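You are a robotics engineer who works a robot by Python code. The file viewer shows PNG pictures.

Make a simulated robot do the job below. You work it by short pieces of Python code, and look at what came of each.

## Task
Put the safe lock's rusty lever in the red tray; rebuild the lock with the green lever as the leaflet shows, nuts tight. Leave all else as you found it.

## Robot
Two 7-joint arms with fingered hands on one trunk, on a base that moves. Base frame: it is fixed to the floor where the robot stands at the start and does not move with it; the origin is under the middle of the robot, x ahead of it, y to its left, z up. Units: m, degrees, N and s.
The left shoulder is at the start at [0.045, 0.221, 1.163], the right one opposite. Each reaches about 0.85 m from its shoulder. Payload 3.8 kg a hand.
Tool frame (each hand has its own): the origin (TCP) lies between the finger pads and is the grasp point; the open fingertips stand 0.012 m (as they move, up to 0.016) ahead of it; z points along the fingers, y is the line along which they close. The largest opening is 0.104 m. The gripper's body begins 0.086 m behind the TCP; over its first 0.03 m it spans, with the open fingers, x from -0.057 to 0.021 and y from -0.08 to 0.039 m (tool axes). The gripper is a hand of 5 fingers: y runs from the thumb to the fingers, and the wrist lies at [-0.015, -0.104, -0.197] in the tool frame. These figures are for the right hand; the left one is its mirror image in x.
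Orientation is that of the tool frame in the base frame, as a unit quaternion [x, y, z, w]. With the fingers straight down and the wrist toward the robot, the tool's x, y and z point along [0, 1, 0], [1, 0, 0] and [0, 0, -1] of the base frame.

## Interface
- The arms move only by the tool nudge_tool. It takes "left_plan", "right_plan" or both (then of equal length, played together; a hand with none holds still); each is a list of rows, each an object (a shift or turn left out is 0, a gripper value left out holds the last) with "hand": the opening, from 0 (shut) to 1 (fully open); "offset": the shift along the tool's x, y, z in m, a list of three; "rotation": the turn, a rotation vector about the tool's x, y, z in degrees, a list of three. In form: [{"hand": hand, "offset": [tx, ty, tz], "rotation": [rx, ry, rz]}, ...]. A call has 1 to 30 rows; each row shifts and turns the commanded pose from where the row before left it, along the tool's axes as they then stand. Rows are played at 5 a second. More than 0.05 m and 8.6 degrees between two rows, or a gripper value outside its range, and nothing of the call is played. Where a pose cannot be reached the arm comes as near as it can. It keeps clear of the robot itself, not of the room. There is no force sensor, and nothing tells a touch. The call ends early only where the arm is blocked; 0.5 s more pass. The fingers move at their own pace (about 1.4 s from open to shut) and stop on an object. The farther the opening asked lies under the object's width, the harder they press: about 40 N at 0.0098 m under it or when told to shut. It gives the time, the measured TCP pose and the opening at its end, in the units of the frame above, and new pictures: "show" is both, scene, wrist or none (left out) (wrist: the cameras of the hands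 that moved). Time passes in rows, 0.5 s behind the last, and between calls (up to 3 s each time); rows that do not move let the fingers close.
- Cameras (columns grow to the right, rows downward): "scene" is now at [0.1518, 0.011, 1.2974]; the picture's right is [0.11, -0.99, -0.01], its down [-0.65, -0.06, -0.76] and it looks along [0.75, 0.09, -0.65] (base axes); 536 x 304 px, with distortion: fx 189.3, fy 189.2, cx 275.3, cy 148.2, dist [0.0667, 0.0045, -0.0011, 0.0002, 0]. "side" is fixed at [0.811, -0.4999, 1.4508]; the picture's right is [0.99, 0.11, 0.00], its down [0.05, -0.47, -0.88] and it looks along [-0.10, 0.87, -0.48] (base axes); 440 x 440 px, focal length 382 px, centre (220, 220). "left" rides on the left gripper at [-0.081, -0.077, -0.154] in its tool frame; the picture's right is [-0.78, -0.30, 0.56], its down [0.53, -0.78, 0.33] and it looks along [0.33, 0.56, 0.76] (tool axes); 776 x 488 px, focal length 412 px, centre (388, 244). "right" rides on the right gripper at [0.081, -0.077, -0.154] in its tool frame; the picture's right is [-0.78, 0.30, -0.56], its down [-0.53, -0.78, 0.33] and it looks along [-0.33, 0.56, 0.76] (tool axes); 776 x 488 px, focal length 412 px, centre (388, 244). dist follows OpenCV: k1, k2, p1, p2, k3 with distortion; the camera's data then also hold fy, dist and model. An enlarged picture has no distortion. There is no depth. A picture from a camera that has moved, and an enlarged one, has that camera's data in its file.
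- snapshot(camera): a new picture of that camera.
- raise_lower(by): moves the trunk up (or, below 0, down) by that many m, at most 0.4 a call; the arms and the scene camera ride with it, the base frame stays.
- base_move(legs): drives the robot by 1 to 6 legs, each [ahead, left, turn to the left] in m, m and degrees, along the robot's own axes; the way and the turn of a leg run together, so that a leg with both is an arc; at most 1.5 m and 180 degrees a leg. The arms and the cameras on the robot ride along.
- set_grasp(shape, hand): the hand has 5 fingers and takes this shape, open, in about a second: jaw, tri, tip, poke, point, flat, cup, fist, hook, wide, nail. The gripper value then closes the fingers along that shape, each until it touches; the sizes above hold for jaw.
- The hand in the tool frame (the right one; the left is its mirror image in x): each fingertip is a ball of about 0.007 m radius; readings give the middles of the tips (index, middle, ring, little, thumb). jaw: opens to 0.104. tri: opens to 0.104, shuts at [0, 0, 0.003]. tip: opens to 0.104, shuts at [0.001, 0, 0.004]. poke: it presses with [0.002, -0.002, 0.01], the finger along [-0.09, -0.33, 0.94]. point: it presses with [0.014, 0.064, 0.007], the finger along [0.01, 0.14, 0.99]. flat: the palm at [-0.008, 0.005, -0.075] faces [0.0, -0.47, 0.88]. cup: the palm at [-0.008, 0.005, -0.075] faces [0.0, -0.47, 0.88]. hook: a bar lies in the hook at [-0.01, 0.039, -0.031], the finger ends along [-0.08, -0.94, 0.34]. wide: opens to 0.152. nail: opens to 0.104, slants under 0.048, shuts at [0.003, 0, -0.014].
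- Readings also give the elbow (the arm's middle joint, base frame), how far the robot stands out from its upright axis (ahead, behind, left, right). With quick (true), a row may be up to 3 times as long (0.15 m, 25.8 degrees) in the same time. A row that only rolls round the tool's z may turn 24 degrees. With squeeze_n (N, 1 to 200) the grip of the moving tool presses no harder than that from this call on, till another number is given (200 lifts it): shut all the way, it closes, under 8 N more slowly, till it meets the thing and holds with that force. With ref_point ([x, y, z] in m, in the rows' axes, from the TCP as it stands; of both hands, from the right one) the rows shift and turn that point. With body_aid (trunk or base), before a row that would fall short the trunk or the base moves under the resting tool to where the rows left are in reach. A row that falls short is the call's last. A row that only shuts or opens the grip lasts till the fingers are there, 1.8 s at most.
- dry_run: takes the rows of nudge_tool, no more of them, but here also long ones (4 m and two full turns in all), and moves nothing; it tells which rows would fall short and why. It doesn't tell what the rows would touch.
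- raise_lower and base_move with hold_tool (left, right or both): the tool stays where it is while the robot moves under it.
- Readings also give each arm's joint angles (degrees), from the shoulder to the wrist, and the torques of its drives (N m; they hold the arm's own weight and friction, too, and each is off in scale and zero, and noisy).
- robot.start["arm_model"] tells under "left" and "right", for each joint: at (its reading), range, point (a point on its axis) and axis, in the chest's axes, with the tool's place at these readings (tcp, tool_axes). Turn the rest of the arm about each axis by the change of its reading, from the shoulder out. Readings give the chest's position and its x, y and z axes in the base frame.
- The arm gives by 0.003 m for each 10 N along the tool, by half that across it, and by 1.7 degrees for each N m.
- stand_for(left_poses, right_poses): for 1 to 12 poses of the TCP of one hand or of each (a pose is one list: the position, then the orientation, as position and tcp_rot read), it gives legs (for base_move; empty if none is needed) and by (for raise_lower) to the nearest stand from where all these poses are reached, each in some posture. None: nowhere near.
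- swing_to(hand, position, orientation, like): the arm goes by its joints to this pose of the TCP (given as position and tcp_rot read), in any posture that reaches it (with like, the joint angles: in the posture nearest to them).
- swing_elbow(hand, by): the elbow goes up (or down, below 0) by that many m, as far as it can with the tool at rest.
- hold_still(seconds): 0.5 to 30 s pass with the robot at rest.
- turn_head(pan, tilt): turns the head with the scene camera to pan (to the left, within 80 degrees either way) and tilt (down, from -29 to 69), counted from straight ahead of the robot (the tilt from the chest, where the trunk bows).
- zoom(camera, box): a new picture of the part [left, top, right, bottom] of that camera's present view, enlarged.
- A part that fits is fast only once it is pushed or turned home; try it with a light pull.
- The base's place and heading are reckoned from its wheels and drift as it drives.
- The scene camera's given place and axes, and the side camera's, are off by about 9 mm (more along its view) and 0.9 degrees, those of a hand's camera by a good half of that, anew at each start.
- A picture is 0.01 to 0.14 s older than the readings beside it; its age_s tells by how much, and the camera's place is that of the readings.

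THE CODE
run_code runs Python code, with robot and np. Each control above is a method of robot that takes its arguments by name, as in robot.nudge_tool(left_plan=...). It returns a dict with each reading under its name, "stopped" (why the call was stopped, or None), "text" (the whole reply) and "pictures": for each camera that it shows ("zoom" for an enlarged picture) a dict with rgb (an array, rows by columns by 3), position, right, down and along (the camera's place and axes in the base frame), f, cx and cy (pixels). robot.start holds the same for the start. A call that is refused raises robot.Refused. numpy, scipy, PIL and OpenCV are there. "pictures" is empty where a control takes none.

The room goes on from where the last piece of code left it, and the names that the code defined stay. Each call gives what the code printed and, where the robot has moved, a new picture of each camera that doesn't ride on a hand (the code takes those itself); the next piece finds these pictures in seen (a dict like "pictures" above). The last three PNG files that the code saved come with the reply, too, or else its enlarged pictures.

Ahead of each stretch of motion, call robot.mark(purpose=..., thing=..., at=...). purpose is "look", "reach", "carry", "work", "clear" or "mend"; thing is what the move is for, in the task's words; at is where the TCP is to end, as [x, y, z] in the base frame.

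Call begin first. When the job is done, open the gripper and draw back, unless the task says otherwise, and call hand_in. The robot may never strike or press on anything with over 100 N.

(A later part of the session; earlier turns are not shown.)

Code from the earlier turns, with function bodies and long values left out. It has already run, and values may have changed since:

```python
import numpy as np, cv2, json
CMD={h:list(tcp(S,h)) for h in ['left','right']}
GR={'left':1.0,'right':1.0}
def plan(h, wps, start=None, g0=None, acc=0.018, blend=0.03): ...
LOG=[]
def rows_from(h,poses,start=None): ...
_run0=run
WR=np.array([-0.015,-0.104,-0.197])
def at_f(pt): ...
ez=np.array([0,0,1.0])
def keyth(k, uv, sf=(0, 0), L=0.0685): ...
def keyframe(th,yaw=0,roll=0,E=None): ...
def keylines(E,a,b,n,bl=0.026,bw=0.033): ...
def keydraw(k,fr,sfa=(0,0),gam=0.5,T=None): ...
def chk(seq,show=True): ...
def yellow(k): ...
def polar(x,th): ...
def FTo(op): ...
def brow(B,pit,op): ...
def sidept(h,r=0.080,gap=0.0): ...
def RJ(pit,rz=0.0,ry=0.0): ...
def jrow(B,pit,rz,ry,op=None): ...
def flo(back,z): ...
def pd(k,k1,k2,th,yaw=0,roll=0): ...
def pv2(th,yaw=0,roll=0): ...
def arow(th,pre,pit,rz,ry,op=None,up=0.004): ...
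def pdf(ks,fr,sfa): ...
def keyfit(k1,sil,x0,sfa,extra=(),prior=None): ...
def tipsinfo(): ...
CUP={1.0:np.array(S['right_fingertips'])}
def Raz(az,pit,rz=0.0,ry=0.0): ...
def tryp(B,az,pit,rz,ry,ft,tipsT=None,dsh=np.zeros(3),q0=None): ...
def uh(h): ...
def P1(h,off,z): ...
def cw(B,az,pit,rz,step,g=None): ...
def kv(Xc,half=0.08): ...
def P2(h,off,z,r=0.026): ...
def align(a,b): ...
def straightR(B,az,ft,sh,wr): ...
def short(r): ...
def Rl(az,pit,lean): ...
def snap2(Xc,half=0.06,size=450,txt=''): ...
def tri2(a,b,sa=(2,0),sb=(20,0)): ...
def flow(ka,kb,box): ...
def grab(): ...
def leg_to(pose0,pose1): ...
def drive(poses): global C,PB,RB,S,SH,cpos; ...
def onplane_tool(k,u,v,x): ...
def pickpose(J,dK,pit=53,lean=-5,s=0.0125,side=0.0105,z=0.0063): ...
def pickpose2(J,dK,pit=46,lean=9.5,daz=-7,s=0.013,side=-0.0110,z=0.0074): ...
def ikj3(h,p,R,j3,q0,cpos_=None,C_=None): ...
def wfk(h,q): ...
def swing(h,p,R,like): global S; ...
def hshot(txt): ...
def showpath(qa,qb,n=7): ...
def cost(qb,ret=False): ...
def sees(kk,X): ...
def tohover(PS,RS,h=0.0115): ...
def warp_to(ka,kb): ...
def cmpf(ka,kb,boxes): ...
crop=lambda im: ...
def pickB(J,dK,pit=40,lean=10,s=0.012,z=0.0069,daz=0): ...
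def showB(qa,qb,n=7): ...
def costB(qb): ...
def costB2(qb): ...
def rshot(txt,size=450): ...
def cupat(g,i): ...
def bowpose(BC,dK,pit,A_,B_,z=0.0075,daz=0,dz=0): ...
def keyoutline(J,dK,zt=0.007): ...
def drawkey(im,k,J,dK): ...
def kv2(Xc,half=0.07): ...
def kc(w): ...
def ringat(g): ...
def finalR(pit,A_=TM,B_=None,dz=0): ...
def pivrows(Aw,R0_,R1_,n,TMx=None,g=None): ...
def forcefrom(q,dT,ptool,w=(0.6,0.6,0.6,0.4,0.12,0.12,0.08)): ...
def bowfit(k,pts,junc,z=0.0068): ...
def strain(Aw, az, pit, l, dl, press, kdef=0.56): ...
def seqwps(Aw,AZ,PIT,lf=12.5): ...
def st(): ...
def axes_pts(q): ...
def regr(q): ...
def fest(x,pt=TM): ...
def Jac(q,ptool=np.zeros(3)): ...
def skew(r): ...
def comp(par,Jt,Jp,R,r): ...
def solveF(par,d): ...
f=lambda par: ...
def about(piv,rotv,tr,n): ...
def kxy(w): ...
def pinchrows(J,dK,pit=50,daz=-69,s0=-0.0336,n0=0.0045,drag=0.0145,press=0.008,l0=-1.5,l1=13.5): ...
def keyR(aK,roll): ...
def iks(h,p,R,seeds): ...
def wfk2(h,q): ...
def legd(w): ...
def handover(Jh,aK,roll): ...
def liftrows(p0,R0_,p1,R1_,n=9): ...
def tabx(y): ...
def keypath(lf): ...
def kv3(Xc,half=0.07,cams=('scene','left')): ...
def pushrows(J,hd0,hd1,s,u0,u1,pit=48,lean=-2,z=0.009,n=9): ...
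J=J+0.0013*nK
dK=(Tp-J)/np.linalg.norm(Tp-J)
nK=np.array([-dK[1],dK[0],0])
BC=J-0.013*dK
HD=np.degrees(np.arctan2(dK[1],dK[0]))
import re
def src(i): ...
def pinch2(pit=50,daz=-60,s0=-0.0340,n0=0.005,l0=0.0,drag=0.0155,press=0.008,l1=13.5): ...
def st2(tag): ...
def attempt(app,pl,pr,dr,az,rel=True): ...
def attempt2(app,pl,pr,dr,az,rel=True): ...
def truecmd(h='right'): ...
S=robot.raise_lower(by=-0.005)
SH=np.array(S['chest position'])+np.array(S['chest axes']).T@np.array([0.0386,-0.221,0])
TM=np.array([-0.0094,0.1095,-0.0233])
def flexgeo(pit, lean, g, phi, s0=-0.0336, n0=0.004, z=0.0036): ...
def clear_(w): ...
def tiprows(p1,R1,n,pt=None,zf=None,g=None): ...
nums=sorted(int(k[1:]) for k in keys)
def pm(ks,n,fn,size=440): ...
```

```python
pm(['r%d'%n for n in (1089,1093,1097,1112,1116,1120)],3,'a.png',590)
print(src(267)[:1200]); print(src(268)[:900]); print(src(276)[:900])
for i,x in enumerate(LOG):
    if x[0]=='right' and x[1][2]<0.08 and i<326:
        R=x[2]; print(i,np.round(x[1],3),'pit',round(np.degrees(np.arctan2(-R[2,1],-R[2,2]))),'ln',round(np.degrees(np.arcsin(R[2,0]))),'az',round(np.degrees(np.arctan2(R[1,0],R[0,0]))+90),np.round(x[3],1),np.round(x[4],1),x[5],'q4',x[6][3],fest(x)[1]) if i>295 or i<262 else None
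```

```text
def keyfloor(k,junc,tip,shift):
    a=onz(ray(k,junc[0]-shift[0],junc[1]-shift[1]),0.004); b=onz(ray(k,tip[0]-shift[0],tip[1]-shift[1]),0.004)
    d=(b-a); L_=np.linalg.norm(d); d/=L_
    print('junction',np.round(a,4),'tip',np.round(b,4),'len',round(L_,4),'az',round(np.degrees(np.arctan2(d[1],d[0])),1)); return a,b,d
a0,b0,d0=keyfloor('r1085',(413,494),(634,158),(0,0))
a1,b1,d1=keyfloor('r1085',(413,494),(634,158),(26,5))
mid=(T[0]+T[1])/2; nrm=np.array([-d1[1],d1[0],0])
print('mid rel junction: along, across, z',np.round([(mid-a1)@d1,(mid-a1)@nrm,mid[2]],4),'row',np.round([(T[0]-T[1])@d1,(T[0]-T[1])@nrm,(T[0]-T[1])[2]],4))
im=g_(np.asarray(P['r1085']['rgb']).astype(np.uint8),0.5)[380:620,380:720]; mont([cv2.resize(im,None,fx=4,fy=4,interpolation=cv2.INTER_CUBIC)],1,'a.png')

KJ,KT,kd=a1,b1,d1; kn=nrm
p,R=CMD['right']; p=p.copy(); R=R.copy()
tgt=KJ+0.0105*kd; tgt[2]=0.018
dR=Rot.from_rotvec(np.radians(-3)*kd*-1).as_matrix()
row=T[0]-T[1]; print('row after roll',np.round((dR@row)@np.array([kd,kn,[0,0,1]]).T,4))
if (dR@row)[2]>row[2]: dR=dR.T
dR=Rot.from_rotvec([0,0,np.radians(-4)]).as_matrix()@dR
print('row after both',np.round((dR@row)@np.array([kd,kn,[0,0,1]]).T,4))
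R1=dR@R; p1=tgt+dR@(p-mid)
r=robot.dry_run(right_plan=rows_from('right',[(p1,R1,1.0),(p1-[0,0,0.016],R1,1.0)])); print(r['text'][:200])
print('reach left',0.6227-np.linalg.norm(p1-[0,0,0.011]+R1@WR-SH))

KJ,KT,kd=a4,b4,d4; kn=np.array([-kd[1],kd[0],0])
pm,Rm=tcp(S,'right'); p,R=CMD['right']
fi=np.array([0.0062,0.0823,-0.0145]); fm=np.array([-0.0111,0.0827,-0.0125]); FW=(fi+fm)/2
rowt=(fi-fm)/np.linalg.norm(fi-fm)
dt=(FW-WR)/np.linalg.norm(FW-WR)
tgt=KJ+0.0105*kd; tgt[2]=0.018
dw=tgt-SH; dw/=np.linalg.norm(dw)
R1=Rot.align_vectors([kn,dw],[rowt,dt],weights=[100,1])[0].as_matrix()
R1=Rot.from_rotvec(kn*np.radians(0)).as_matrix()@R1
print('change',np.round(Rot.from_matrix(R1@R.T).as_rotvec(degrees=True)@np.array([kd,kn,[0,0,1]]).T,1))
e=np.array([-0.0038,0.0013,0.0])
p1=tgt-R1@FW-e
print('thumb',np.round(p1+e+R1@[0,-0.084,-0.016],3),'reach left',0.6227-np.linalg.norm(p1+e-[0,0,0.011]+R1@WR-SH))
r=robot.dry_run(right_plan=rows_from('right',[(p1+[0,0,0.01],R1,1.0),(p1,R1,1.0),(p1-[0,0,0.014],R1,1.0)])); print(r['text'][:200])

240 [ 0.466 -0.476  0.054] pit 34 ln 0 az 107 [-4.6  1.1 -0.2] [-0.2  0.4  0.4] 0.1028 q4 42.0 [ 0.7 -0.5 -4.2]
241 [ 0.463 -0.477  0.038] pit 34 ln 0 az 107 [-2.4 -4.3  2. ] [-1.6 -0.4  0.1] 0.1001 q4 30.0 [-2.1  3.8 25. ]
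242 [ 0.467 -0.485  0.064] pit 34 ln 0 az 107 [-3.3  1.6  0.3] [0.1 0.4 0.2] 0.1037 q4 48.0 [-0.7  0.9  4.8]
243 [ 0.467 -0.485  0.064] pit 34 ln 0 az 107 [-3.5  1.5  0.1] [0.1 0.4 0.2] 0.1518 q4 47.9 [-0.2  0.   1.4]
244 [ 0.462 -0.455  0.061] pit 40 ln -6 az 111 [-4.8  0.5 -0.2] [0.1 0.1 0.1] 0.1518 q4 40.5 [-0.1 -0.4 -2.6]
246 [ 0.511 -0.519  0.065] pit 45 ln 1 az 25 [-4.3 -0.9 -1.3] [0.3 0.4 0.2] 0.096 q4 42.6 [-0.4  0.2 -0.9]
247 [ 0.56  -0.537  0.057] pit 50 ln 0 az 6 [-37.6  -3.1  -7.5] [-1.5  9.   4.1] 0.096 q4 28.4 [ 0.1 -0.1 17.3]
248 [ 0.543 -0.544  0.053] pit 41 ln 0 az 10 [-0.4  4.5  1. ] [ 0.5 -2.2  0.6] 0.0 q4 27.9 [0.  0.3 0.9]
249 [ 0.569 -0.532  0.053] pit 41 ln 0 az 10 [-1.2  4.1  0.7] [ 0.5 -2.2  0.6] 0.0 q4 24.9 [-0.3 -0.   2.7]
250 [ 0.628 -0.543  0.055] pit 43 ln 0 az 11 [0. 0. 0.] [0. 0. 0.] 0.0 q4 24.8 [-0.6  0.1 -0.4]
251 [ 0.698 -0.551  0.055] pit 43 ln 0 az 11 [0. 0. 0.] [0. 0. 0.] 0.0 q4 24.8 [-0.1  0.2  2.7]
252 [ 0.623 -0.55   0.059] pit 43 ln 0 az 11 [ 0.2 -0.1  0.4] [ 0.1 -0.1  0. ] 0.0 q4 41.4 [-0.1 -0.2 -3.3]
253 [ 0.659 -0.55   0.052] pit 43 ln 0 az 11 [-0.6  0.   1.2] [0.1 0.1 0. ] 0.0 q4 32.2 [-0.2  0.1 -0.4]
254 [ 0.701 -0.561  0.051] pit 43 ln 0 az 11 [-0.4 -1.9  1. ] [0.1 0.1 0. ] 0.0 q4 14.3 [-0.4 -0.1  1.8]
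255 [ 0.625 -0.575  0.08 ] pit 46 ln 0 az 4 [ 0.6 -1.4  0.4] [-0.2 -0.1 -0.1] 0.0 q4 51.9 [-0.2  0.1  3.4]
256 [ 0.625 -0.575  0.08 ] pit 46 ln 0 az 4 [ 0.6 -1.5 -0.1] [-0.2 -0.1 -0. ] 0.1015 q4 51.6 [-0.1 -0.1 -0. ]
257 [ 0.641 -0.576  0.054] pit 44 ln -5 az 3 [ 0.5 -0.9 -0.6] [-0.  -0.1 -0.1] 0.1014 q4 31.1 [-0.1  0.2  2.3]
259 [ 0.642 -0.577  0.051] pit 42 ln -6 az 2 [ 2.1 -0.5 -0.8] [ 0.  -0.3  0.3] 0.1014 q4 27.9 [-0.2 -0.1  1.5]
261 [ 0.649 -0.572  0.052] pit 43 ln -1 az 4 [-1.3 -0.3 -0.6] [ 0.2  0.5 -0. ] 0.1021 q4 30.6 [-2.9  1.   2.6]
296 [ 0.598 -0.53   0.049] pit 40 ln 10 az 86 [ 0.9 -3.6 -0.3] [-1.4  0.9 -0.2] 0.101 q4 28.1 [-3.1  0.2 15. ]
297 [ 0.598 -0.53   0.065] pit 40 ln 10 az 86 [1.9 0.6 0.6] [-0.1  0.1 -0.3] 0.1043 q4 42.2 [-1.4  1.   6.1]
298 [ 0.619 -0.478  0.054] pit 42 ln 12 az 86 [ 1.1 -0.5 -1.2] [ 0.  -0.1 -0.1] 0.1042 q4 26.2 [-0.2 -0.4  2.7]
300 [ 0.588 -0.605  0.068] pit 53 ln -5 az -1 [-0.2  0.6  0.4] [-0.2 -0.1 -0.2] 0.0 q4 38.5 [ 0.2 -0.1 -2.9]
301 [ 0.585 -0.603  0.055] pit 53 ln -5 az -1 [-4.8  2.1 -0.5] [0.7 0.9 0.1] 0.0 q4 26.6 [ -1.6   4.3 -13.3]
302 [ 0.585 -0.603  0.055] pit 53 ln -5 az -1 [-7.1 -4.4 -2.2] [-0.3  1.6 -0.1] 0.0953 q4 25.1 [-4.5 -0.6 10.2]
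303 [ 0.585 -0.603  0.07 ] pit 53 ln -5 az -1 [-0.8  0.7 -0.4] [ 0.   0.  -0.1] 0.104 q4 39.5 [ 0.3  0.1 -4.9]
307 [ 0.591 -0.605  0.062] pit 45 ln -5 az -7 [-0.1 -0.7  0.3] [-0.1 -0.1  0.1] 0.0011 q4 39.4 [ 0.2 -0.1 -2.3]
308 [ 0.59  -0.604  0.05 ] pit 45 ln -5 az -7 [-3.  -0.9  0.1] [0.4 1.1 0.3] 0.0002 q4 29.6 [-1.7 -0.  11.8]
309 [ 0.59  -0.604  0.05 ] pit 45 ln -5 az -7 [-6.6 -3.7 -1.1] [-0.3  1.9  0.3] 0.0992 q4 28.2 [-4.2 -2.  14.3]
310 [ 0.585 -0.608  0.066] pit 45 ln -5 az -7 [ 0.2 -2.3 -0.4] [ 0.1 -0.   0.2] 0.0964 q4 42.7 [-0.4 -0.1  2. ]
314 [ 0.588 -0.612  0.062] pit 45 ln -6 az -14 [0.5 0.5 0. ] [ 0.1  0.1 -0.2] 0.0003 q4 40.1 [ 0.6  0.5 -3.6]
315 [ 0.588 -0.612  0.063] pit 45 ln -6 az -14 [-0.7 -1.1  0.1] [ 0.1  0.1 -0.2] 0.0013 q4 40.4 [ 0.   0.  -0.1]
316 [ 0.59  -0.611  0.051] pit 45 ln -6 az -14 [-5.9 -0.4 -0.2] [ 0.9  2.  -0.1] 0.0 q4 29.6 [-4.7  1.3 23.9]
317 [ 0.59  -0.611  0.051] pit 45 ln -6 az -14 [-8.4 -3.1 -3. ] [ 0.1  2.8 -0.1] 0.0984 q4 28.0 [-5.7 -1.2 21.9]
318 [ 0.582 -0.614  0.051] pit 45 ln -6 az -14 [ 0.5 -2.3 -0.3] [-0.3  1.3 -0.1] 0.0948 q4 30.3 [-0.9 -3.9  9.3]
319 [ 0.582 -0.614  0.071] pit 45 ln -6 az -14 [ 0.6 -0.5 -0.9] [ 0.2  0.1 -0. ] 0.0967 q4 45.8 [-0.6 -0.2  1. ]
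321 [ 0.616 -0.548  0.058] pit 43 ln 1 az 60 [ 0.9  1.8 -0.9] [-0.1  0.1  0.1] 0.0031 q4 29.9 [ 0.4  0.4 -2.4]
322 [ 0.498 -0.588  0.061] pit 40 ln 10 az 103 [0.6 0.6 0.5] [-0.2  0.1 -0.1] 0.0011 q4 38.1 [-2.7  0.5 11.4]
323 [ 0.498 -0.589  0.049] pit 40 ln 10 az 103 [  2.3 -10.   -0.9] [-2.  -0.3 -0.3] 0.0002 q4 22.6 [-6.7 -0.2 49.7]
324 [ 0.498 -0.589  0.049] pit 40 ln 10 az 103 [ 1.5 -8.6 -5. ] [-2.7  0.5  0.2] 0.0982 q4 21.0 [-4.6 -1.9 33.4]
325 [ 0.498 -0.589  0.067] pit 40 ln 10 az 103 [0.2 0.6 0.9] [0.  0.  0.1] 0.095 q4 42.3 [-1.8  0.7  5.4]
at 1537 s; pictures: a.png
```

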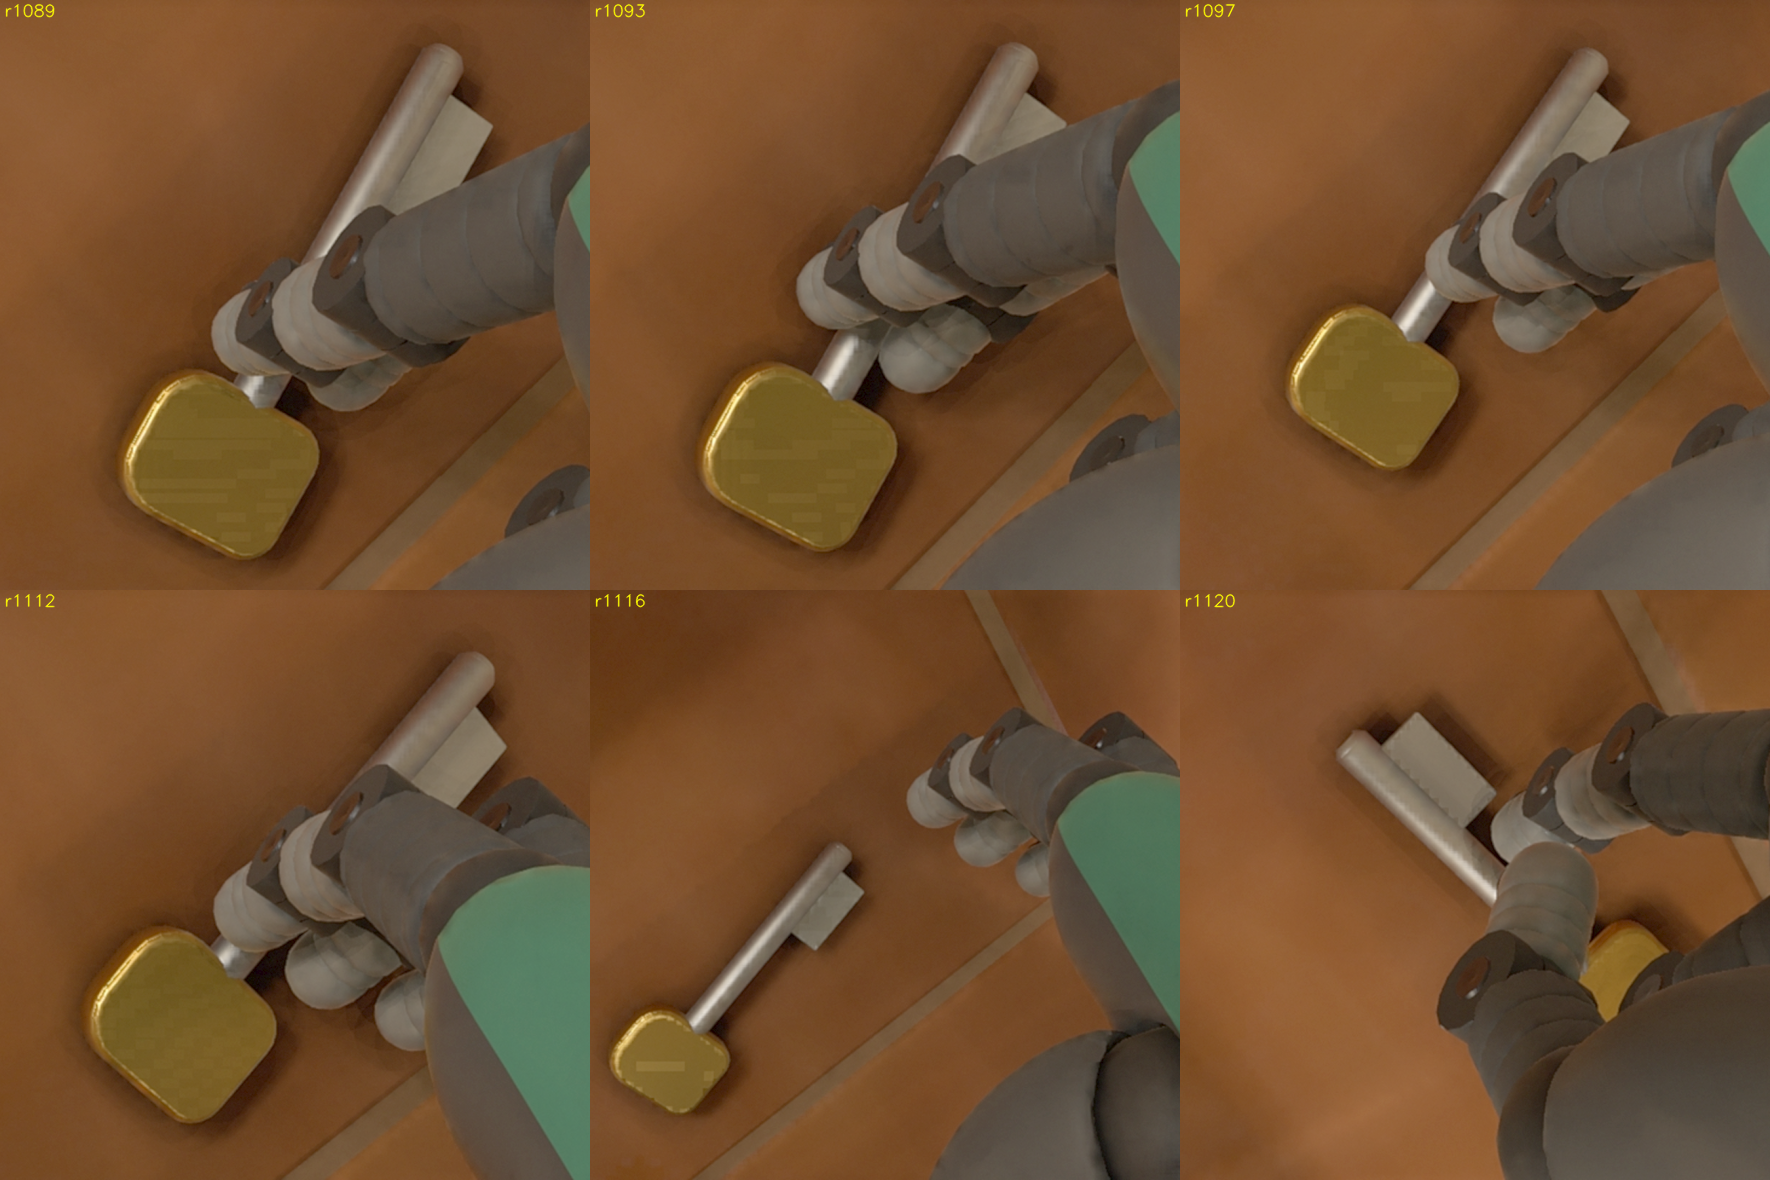

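```python
p,R=CMD['right']; azN=np.degrees(np.arctan2(R[1,0],R[0,0]))+90; LF=uh(azN+90); u=uh(azN); print(azN,kc(p+R@TM))
def rep(tag):
    T=st2(tag); F=fest(LOG[-1],np.array(S['right_fingertips'][1]))[1]; print('   F lat,u,z',round(F@LF,1),round(F@u,1),F[2],'chest z',S['chest position'][2]); return T
p1=p-0.008*dK
_run0(right=[(p+ez*0.003-0.002*dK,R,None),(p1+ez*0.003,R,None),(p1-ez*0.0005,R,None),(p1-ez*0.0022+u*0.002,R,None)],squeeze_n=200); T=rep('press')
p2=CMD['right'][0].copy()
try:
    for d in (0.008,0.016,0.024):
        _run0(right=[(p2+LF*(d-0.004),R,None),(p2+LF*d,R,None)]); T=rep('d%g'%d)
except RuntimeError as e: print(e); CMD['right']=list(truecmd())
ks=kv3(BC+dK*0.015,0.07,cams=('scene','left')); print(ks)
```

```text
137.62744319365024 (-30.9, 4.2, 4.7)
right t=1538.7 cmd=[ 0.4345 -0.5897  0.0574] err_mm=[ 1.  -1.  -0.3] err_deg=[-1.08 -1.13 -0.33] w=0.0584 q=[18.4, 11.6, 3.5, 29.4, 63.0, -23.2, -10.5] tq=[0.41, 3.76, 1.89, 1.92, -0.15, 0.35, 0.17] stopped=None
press tool mid [-0.0081, 0.1107, -0.0251] ring [-0.0388, 0.1019, -0.0279] sp 32.1 | mid (-41.9, 4.5, 5.7) ring (-29.4, 33.9, 7.8) | lean 10.3 pitch 39.4
   F lat,u,z 1.4 3.3 13.9 chest z 0.8899
right t=1539.6 cmd=[ 0.4291 -0.5956  0.0574] err_mm=[ 3.1  1.5 -1.4] err_deg=[-0.78 -1.36  0.24] w=0.0584 q=[19.0, 11.7, 4.8, 27.6, 66.1, -23.4, -15.6] tq=[-2.17, 5.93, 2.33, -0.75, -0.14, -0.06, 0.28] stopped=None
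d0.008 tool mid [-0.0048, 0.1102, -0.0243] ring [-0.0388, 0.1019, -0.0279] sp 35.2 | mid (-40.8, 4.3, 4.8) ring (-28.6, 37.3, 6.5) | lean 10.7 pitch 39.4
   F lat,u,z -2.7 -0.5 3.9 chest z 0.8899
right t=1540.5 cmd=[ 0.4237 -0.6015  0.0574] err_mm=[ 4.5 -0.2  0.3] err_deg=[-0.53 -1.55  0.68] w=0.0572 q=[18.7, 12.0, 5.7, 27.3, 68.0, -24.0, -18.7] tq=[-3.55, 5.95, 2.41, -1.98, -0.45, 0.24, 0.37] stopped=None
d0.016 tool mid [-0.0076, 0.1098, -0.0246] ring [-0.0388, 0.1019, -0.0279] sp 32.4 | mid (-40.3, 14.6, 6.5) ring (-29.2, 44.9, 8.0) | lean 11.0 pitch 39.4
   F lat,u,z -4.0 0.7 11.2 chest z 0.8899
right t=1541.4 cmd=[ 0.4183 -0.6074  0.0574] err_mm=[ 5.1  1.7 -0. ] err_deg=[-0.66 -2.04  1.05] w=0.0576 q=[19.0, 12.1, 7.3, 25.6, 70.7, -24.0, -23.5] tq=[-4.12, 7.12, 2.82, -2.54, -0.49, 0.93, 0.52] stopped=None
d0.024 tool mid [-0.0082, 0.1092, -0.0249] ring [-0.0388, 0.1019, -0.0279] sp 31.6 | mid (-38.2, 20.3, 7.5) ring (-27.6, 50.1, 8.3) | lean 11.2 pitch 38.9
   F lat,u,z -5.5 2.7 16.2 chest z 0.8899
['s1728', 'l1730']
at 1541 s; pictures: scene, side, a.png
```

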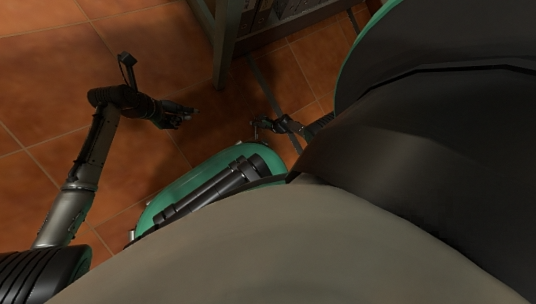

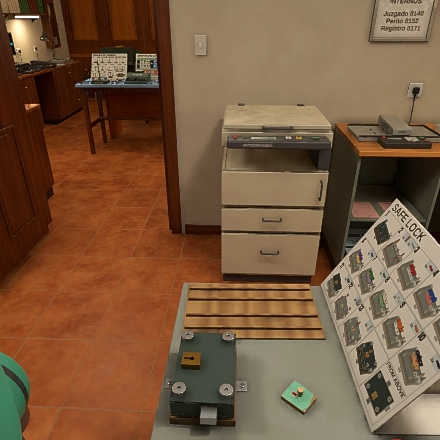

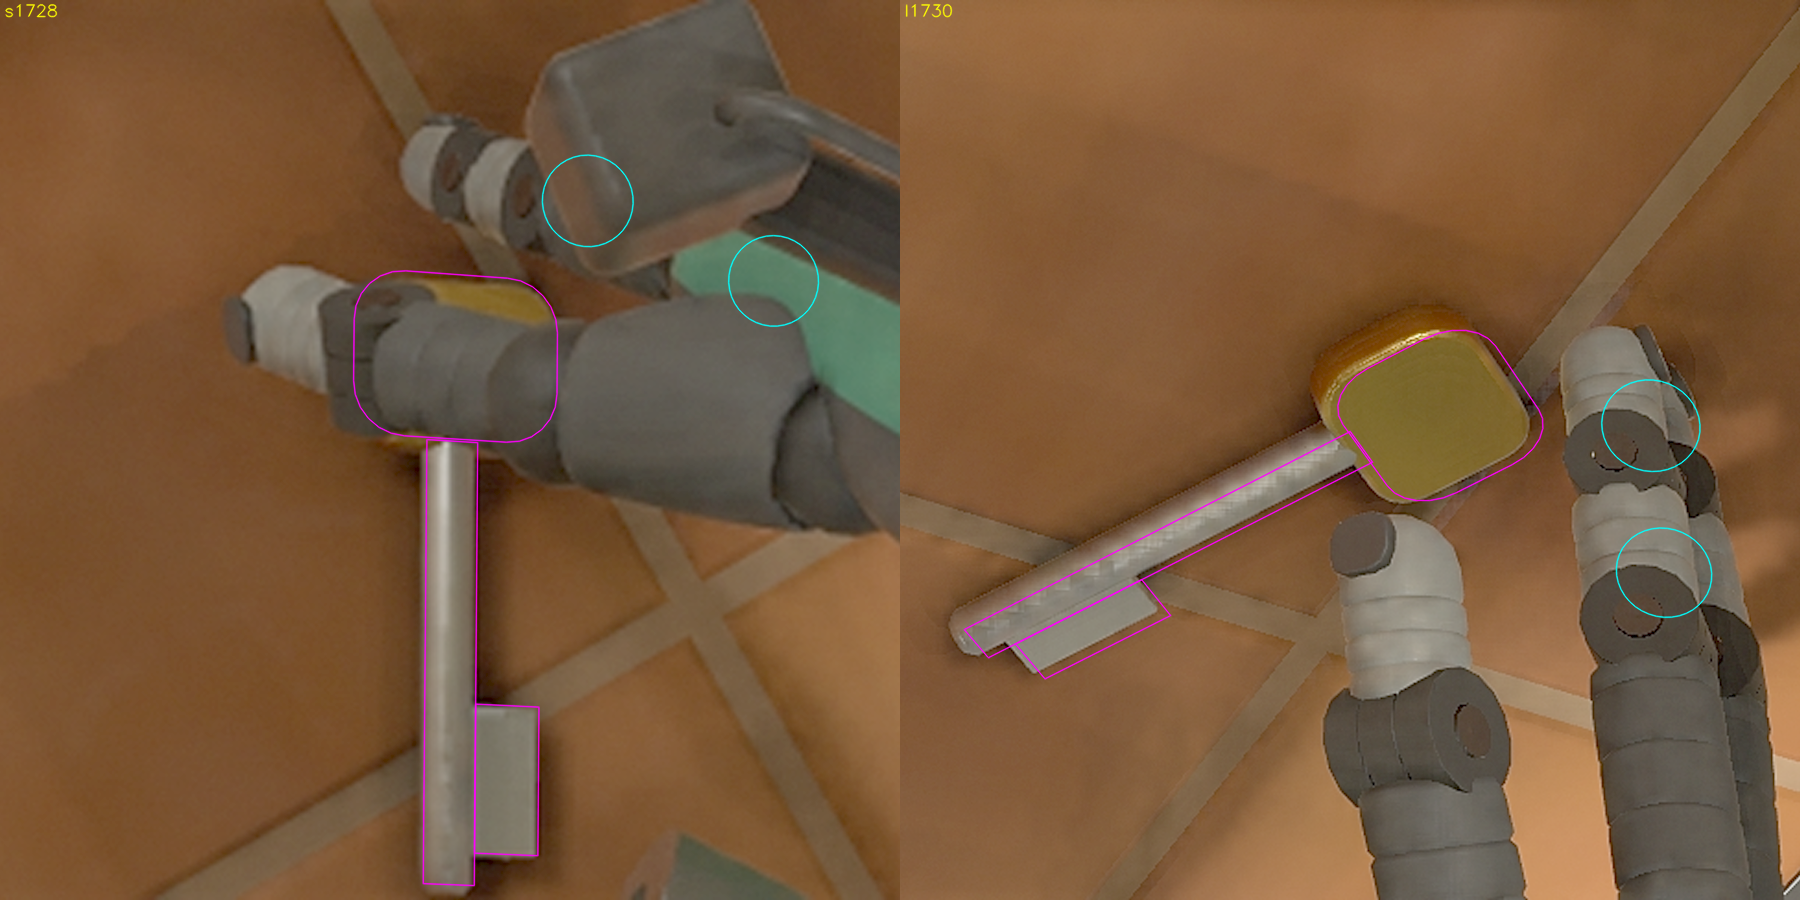

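```python
p,R=CMD['right']
_run0(right=[(p+ez*0.004-LF*0.003,R,None),(p+ez*0.014-LF*0.004,R,None),(p+ez*0.022-LF*0.004,R,None)]); st2('up')
CUP1=np.array(S['right_fingertips'])
S=robot.set_grasp(shape='flat',hand='right'); GR['right']=1.0; st2('flat'); FLAT=np.array(S['right_fingertips']); print(CUP1,FLAT,S['time'],S['right_gripper_width'])
ks=kv3(BC+dK*0.015,0.08,cams=('right','left')); print(ks)
```

```text
right t=1542.4 cmd=[ 0.421  -0.6044  0.0794] err_mm=[ 0.4 -0.5 -1. ] err_deg=[-0.2  -0.11 -0.11] w=0.0585 q=[9.6, 14.0, 2.7, 43.5, 57.3, -27.9, 0.1] tq=[-0.56, 5.45, 3.42, 2.15, 0.09, 0.03, 0.04] stopped=None
up tool mid [-0.0095, 0.1104, -0.0238] ring [-0.0388, 0.1019, -0.0279] sp 30.8 | mid (-33.8, 24.0, 23.6) ring (-22.7, 52.5, 26.9) | lean 10.3 pitch 40.7
flat tool mid [-0.0106, 0.1059, -0.0205] ring [-0.0329, 0.0978, -0.0232] sp 23.9 | mid (-27.9, 23.7, 23.5) ring (-18.0, 45.1, 26.8) | lean 10.2 pitch 40.9
[[ 0.0199  0.0996 -0.0271]
 [-0.0095  0.1104 -0.0238]
 [-0.0388  0.1019 -0.0279]
 [-0.0648  0.0763 -0.0397]
 [ 0.054   0.0396 -0.0347]] [[ 0.0119  0.0941 -0.0212]
 [-0.0106  0.1059 -0.0205]
 [-0.0329  0.0978 -0.0232]
 [-0.0561  0.0747 -0.0353]
 [ 0.0426  0.0549 -0.0465]] 1543.3 0.0
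['r1732', 'l1734']
at 1543 s; pictures: scene, side, a.png
```

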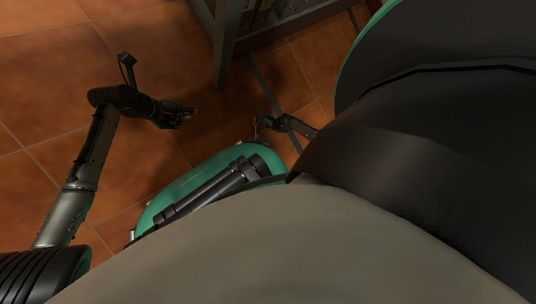

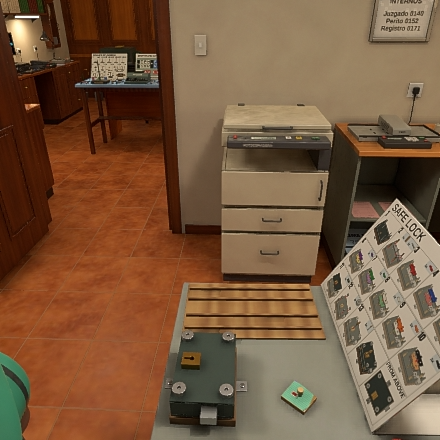

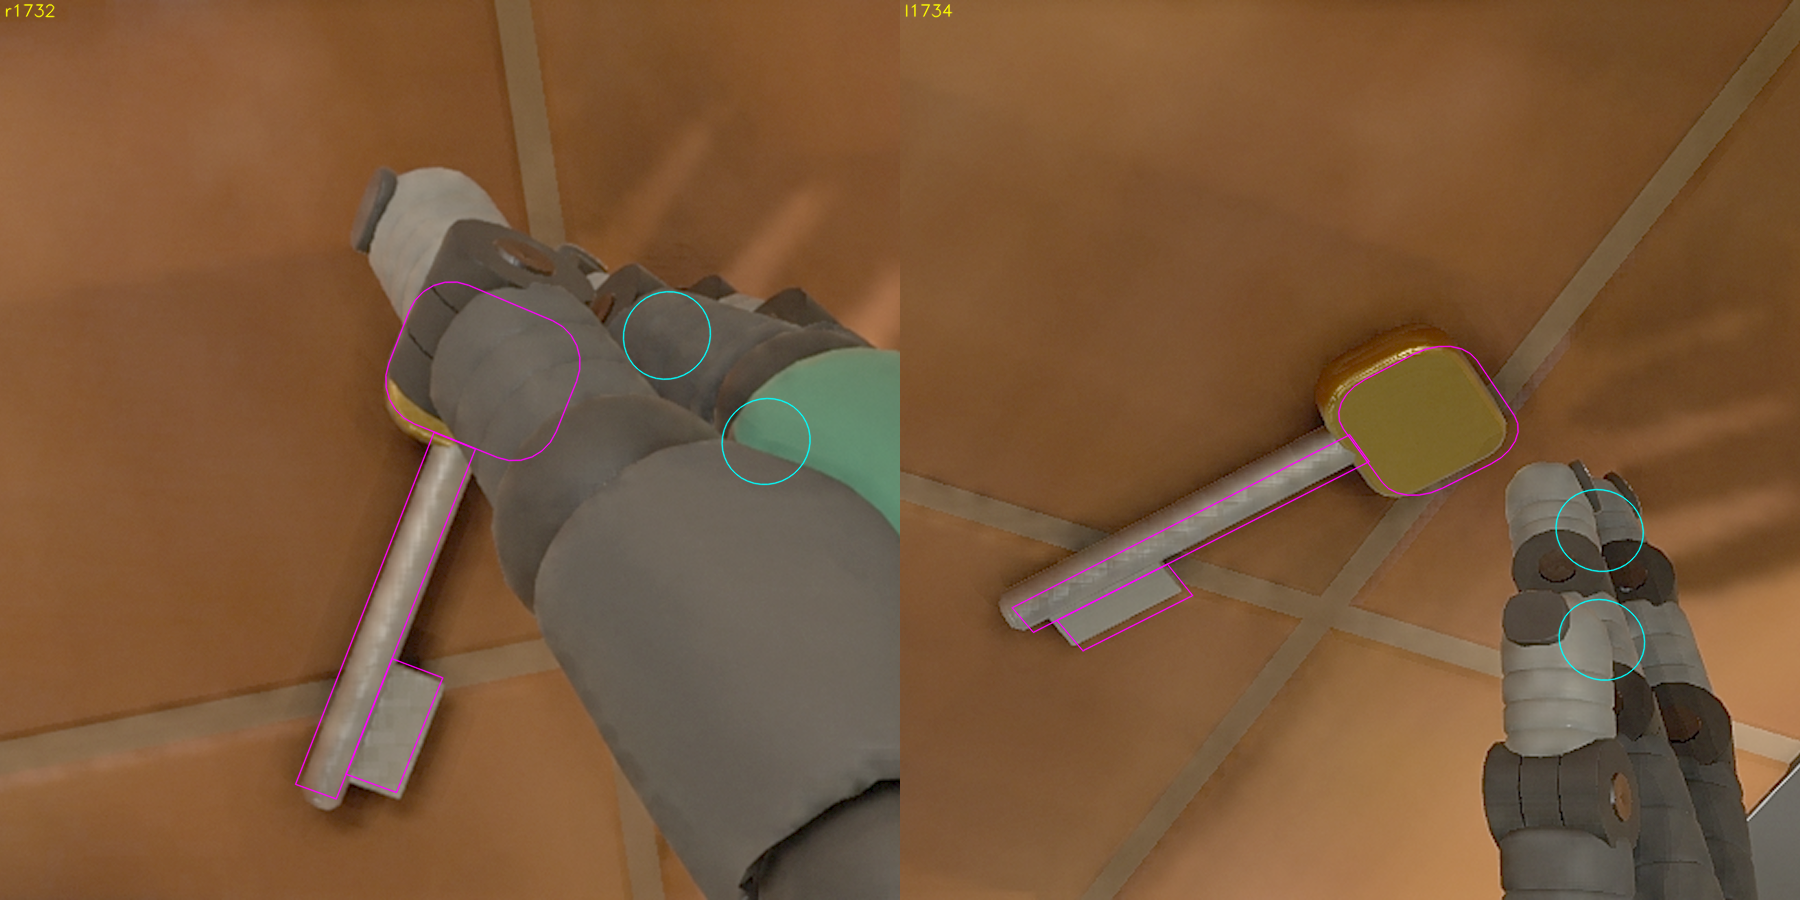

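```python
FM_,FR_=FLAT[1].copy(),FLAT[2].copy()
def ingeo(pit=44,lean=18,s_r=0.0336,n_r=0.0108,z=0.0042,dphi=0):
    v=Rl(0,pit,lean)@(FR_-FM_); az=HD+dphi-np.degrees(np.arctan2(v[1],v[0])); R=Rl(az,pit,lean)
    B=J+s_r*dK+n_r*nK; A=B-R@(FR_-FM_); A[2]=z; return A-R@FM_,R,az,v
p0,R0=CMD['right']; bx,by,bh=S['robot x, y, heading']
for pit in (40,44,48):
  for sh in ((0,0),(-0.02,0.0),(-0.025,0.02),(-0.04,0.0),(-0.04,0.02),(-0.05,0.035),(-0.06,0.02)):
    d=-np.array([sh[0],sh[1],0]); p,R,az,v=ingeo(pit)
    rows=plan('right',[(p+d+ez*0.03,R,None,0.04)])+[(p+d+ez*0.012,R,None),(p+d-ez*0.001,R,None)]
    r=robot.dry_run(right_plan=rows_from('right',rows)); print(pit,sh,round(az),round(v[2]*1000,1),short(r),round(float(np.linalg.norm(p+d+R@WR-SH)),4),np.round(ikj3('right',p+d,R,5,[20,10,5,30,100,-25,10])[0]).tolist())
```

```text
40 (0, 0) 73 0.0 body/none short by 0.004 m a 0.6107 [14.0, 1.0, 5.0, 34.0, 49.0, 1.0, 62.0]
40 (-0.02, 0.0) 73 0.0 body/none short by 0.008 m a 0.6115 [16.0, 2.0, 5.0, 34.0, 145.0, 1.0, -35.0]
40 (-0.025, 0.02) 73 0.0 OK 0.6131 [17.0, 4.0, 5.0, 32.0, 64.0, -1.0, 48.0]
40 (-0.04, 0.0) 73 0.0 body/none short by 0.005 m a 0.613 [18.0, 2.0, 5.0, 32.0, 166.0, 2.0, -56.0]
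40 (-0.04, 0.02) 73 0.0 OK 0.6143 [19.0, 4.0, 5.0, 31.0, 41.0, -2.0, 71.0]
40 (-0.05, 0.035) 73 0.0 OK 0.6166 [21.0, 6.0, 5.0, 28.0, 70.0, -3.0, 42.0]
40 (-0.06, 0.02) 73 0.0 OK 0.6164 [22.0, 4.0, 5.0, 28.0, 212.0, 2.0, -101.0]
44 (0, 0) 71 0.3 body/none short by 0.007 m a 0.6091 [12.0, 3.0, 5.0, 36.0, 117.0, -4.0, -5.0]
44 (-0.02, 0.0) 71 0.3 body/none short by 0.018 m a 0.6097 [14.0, 3.0, 5.0, 35.0, 95.0, -4.0, 17.0]
44 (-0.025, 0.02) 71 0.3 OK 0.6118 [15.0, 5.0, 5.0, 33.0, 100.0, -6.0, 14.0]
44 (-0.04, 0.0) 71 0.3 OK 0.611 [17.0, 3.0, 5.0, 34.0, 77.0, -4.0, 36.0]
44 (-0.04, 0.02) 71 0.3 OK 0.6129 [17.0, 5.0, 5.0, 32.0, 90.0, -6.0, 23.0]
44 (-0.05, 0.035) 71 0.3 OK 0.6155 [20.0, 7.0, 5.0, 30.0, 95.0, -7.0, 19.0]
44 (-0.06, 0.02) 71 0.3 OK 0.6148 [20.0, 6.0, 5.0, 30.0, 81.0, -6.0, 32.0]
48 (0, 0) 70 0.6 body/none short by 0.003 m a 0.6092 [11.0, 4.0, 5.0, 36.0, 118.0, -9.0, -3.0]
48 (-0.02, 0.0) 70 0.6 OK 0.6097 [14.0, 5.0, 5.0, 35.0, 108.0, -9.0, 7.0]
48 (-0.025, 0.02) 70 0.6 OK 0.6122 [15.0, 7.0, 5.0, 33.0, 110.0, -11.0, 6.0]
48 (-0.04, 0.0) 70 0.6 OK 0.6108 [16.0, 5.0, 5.0, 34.0, 98.0, -9.0, 16.0]
48 (-0.04, 0.02) 70 0.6 OK 0.6131 [17.0, 7.0, 5.0, 32.0, 104.0, -11.0, 11.0]
48 (-0.05, 0.035) 70 0.6 OK 0.6161 [19.0, 9.0, 5.0, 29.0, 106.0, -12.0, 10.0]
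48 (-0.06, 0.02) 70 0.6 OK 0.6149 [20.0, 7.0, 5.0, 30.0, 99.0, -11.0, 17.0]
at 1543 s; pictures: scene, side
```

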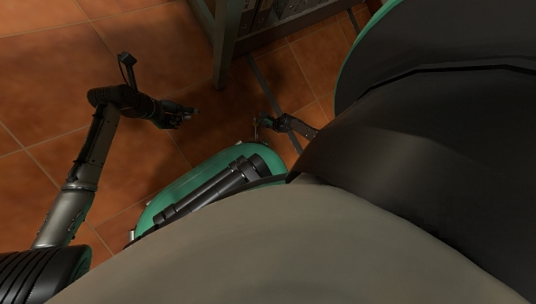

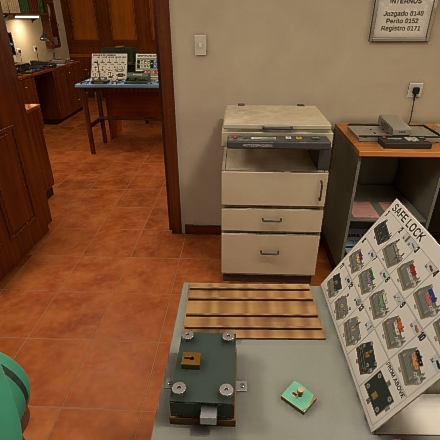

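```python
import inspect
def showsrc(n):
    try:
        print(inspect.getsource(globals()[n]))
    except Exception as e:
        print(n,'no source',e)
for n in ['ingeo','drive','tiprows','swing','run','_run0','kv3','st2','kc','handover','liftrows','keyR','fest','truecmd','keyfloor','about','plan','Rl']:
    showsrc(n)
```

```text
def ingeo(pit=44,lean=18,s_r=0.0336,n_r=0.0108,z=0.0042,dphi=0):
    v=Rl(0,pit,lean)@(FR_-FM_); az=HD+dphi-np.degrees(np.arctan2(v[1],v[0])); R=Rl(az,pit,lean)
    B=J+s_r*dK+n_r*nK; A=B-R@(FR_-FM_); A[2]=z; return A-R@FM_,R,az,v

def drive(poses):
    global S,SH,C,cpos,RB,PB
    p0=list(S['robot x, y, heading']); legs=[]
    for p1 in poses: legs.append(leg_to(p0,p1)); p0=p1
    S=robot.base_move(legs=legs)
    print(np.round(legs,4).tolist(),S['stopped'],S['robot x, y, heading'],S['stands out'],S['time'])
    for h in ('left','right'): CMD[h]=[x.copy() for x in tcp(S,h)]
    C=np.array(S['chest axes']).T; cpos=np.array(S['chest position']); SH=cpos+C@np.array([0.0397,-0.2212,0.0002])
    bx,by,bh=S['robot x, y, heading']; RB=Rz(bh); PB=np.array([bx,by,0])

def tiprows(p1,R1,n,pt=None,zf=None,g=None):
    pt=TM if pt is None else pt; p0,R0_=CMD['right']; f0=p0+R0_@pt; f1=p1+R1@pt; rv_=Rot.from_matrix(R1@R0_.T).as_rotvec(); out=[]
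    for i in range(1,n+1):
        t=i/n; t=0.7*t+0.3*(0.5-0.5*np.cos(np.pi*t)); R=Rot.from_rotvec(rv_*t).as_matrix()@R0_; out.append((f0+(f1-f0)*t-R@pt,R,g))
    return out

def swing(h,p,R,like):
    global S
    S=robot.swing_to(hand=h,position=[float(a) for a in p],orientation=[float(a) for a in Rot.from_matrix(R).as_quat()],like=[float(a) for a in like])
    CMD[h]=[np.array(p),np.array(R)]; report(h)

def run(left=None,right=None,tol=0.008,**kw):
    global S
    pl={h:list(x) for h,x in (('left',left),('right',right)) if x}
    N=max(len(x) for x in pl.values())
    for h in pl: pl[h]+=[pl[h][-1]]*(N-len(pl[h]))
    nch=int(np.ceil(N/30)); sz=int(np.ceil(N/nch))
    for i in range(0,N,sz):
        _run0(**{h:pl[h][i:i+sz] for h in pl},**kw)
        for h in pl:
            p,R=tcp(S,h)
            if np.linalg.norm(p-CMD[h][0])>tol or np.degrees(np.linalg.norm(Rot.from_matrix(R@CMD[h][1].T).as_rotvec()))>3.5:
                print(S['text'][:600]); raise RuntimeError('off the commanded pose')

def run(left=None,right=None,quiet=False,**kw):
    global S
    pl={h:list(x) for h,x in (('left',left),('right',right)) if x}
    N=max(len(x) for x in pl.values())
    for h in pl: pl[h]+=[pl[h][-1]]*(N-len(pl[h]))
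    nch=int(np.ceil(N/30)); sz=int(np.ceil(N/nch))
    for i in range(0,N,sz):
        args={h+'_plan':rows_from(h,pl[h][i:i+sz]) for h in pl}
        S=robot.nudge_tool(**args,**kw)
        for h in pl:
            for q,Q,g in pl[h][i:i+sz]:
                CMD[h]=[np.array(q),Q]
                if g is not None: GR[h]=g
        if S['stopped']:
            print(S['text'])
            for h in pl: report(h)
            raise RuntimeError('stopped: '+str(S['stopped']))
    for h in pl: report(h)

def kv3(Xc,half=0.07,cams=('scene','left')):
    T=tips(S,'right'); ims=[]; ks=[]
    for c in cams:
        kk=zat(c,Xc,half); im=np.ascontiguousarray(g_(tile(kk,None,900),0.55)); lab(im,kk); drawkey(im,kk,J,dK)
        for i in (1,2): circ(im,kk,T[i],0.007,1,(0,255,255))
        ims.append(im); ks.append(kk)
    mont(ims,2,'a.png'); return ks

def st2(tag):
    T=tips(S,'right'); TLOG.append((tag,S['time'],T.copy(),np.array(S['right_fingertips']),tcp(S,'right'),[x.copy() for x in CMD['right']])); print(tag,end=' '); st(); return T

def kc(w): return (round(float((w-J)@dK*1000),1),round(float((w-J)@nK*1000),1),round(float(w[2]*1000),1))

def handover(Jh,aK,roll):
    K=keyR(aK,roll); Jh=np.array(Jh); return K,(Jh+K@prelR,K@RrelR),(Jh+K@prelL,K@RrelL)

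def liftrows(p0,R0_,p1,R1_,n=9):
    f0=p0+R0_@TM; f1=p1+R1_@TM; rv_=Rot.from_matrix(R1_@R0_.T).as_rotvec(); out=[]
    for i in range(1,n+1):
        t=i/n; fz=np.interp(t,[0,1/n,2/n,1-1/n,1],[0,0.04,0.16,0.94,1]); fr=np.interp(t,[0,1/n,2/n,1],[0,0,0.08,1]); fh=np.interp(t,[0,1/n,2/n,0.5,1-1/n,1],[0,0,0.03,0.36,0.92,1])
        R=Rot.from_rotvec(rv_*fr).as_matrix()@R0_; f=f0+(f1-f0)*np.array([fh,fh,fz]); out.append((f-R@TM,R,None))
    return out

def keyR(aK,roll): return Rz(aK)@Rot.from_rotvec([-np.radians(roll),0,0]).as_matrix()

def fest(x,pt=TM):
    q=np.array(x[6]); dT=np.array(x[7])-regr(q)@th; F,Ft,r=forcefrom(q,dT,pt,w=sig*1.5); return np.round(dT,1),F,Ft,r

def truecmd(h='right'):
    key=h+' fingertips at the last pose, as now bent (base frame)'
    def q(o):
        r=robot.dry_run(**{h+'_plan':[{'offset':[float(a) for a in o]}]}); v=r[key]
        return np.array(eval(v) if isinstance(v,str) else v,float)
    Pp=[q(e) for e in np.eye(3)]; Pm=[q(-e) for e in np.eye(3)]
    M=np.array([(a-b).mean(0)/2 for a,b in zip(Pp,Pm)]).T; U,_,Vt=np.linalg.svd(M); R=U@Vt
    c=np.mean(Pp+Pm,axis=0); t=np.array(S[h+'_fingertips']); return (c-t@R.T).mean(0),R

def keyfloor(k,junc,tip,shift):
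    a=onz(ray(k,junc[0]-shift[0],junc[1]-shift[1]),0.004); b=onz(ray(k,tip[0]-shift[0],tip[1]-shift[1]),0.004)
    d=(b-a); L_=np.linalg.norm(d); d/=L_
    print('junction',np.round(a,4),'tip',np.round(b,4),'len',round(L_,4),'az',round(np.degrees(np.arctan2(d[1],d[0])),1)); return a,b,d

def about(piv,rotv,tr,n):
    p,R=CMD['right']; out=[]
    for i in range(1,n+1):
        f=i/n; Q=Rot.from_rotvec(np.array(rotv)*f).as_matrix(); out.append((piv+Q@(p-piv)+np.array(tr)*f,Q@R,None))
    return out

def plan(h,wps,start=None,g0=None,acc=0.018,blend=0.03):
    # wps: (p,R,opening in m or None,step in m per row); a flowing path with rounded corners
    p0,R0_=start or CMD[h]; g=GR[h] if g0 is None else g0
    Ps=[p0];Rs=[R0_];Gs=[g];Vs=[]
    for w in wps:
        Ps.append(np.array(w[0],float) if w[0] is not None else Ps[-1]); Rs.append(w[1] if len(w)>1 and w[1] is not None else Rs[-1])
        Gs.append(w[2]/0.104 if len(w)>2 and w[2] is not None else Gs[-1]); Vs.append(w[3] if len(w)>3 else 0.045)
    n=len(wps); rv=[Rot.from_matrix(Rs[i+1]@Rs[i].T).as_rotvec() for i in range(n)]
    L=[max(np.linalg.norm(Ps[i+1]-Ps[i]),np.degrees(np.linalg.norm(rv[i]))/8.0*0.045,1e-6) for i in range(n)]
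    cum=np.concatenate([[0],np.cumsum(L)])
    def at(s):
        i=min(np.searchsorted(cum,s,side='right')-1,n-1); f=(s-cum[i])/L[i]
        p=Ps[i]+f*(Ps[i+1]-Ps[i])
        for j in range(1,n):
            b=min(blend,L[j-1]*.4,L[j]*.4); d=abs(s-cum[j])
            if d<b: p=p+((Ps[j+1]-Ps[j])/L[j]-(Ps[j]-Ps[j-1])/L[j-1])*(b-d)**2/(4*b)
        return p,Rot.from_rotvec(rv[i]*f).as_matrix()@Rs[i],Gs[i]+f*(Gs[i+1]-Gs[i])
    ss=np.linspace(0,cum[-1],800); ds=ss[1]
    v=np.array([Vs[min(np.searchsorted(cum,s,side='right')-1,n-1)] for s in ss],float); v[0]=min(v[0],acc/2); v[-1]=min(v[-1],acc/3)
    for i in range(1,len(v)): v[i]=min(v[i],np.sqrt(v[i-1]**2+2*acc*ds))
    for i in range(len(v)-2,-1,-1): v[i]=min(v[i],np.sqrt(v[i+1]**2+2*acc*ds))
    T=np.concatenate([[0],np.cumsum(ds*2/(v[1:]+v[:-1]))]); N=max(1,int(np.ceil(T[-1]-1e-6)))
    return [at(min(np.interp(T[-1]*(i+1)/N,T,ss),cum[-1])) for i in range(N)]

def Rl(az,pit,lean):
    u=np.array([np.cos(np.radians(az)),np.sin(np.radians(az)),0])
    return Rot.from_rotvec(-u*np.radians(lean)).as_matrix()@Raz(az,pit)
at 1543 s; pictures: none, as the robot has not moved
```

```python
print(S['text'][:2500])
print('CUP',CUP,'\nCUP1',CUP1,'\nFLAT',FLAT,'\nTM',TM)
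print(J,dK,nK,HD)
ks=kv3(np.array([J[0],J[1],0.004])+0.02*dK,0.09)
k=robot.snapshot(camera='scene')['pictures']['scene']
from PIL import Image
Image.fromarray(k['rgb']).resize((1072,608)).save('b.png')
k=robot.snapshot(camera='side')['pictures']['side']
Image.fromarray(k['rgb']).resize((880,880)).save('c.png')
```

```text
time: 1543.3
left_position: [0.5929, -0.3802, 0.2569]
left_tcp_rot: [0.183, 0.824, -0.523, -0.119]
left_gripper_width: 0.0469
left_shape: tri
left_fingertips: [[-0.0089, 0.0306, 0.004], [0.0086, 0.0301, 0.0041], [0.0253, -0.007, -0.055], [0.0359, -0.0076, -0.0616], [0.0007, -0.0302, 0.0029]]
left_joint angles: [39.2, 2.3, -43.1, 63.9, 37.9, -68.2, 85.8]
left_joint torques: [7.83, -3.11, 1.4, 6.17, 0.47, 0.08, 0.15]
left_elbow: [0.3849, -0.0976, 0.585]
right_position: [0.4215, -0.6047, 0.0784]
right_tcp_rot: [0.842, 0.404, -0.064, -0.352]
right_gripper_width: 0.0
right_shape: flat
right_fingertips: [[0.0119, 0.0941, -0.0212], [-0.0106, 0.1059, -0.0205], [-0.0329, 0.0978, -0.0232], [-0.0561, 0.0747, -0.0353], [0.0426, 0.0549, -0.0465]]
right_joint angles: [9.6, 14.0, 2.8, 43.3, 57.6, -28.0, -0.2]
right_joint torques: [-0.4, 4.64, 2.68, 2.24, -0.02, 0.19, 0.06]
right_elbow: [0.3152, -0.6188, 0.5951]
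trunk travel left (down, up): [0.0, 0.456]
robot x, y, heading: [0.1967, -0.3417, 7.4]
stands out: [0.502, 0.353, 0.352, 0.423]
chest position: [0.3162, -0.3235, 0.8897]
chest axes: [[0.8511, 0.1116, -0.513], [-0.1299, 0.9915, 0.0001], [0.5087, 0.0666, 0.8584]]
head pan, tilt: [-40.1, 61.9]
CUP {1.0: array([[ 0.0185,  0.0983, -0.0282],
       [-0.0091,  0.1098, -0.0248],
       [-0.0377,  0.0972, -0.0238],
       [-0.0638,  0.0756, -0.0386],
       [ 0.0527,  0.0407, -0.035 ]]), 0.8: array([[ 0.0177,  0.094 , -0.0215],
       [-0.0087,  0.1031, -0.0159],
       [-0.0371,  0.0954, -0.021 ],
       [-0.0627,  0.0721, -0.0334],
       [ 0.0539,  0.0414, -0.0349]]), 0.6: array([[ 0.0181,  0.0883, -0.0172],
       [-0.009 ,  0.098 , -0.0101],
       [-0.0358,  0.0883, -0.0162],
       [-0.062 ,  0.069 , -0.0282],
       [ 0.0539,  0.0414, -0.0349]]), 0.4: array([[ 0.016 ,  0.0784, -0.0102],
       [-0.0089,  0.0888, -0.0033],
       [-0.0359,  0.0809, -0.0092],
       [-0.0599,  0.0613, -0.0237],
       [ 0.0527,  0.041 , -0.0348]]), 0.2: array([[ 0.0143,  0.0697, -0.0038],
       [-0.0092,  0.0768,  0.0031],
       [-0.034 ,  0.0703, -0.0032],
       [-0.0584,  0.0518, -0.0189],
       [ 0.0542,  0.0402, -0.0352]]), 0.02: array([[ 0.0137,  0.0563,  0.0001],
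       [-0.0088,  0.063 ,  0.0072],
       [-0.0325,  0.0561,  0.0013],
       [-0.0544,  0.0403, -0.0161],
       [ 0.0522,  0.0407, -0.0352]])} 
CUP1 [[ 0.0199  0.0996 -0.0271]
 [-0.0095  0.1104 -0.0238]
 [-0.0388  0.1019 -0.0279]
 [-0.0648  0.0763 -0.0397]
 [ 0.054   0.0396 -0.0347]] 
FLAT [[ 0.0119  0.0941 -0.0212]
 [-0.0106  0.1059 -0.0205]
 [-0.0329  0.0978 -0.0232]
 [-0.0561  0.0747 -0.0353]
 [ 0.0426  0.0549 -0.0465]] 
TM [-0.0094  0.1095 -0.0233]
[ 0.4764 -0.6345  0.004 ] [-0.8806  0.4739  0.    ] [-0.4739 -0.8806  0.    ] 151.71276535799694
at 1543 s; pictures: a.png, b.png, c.png
```

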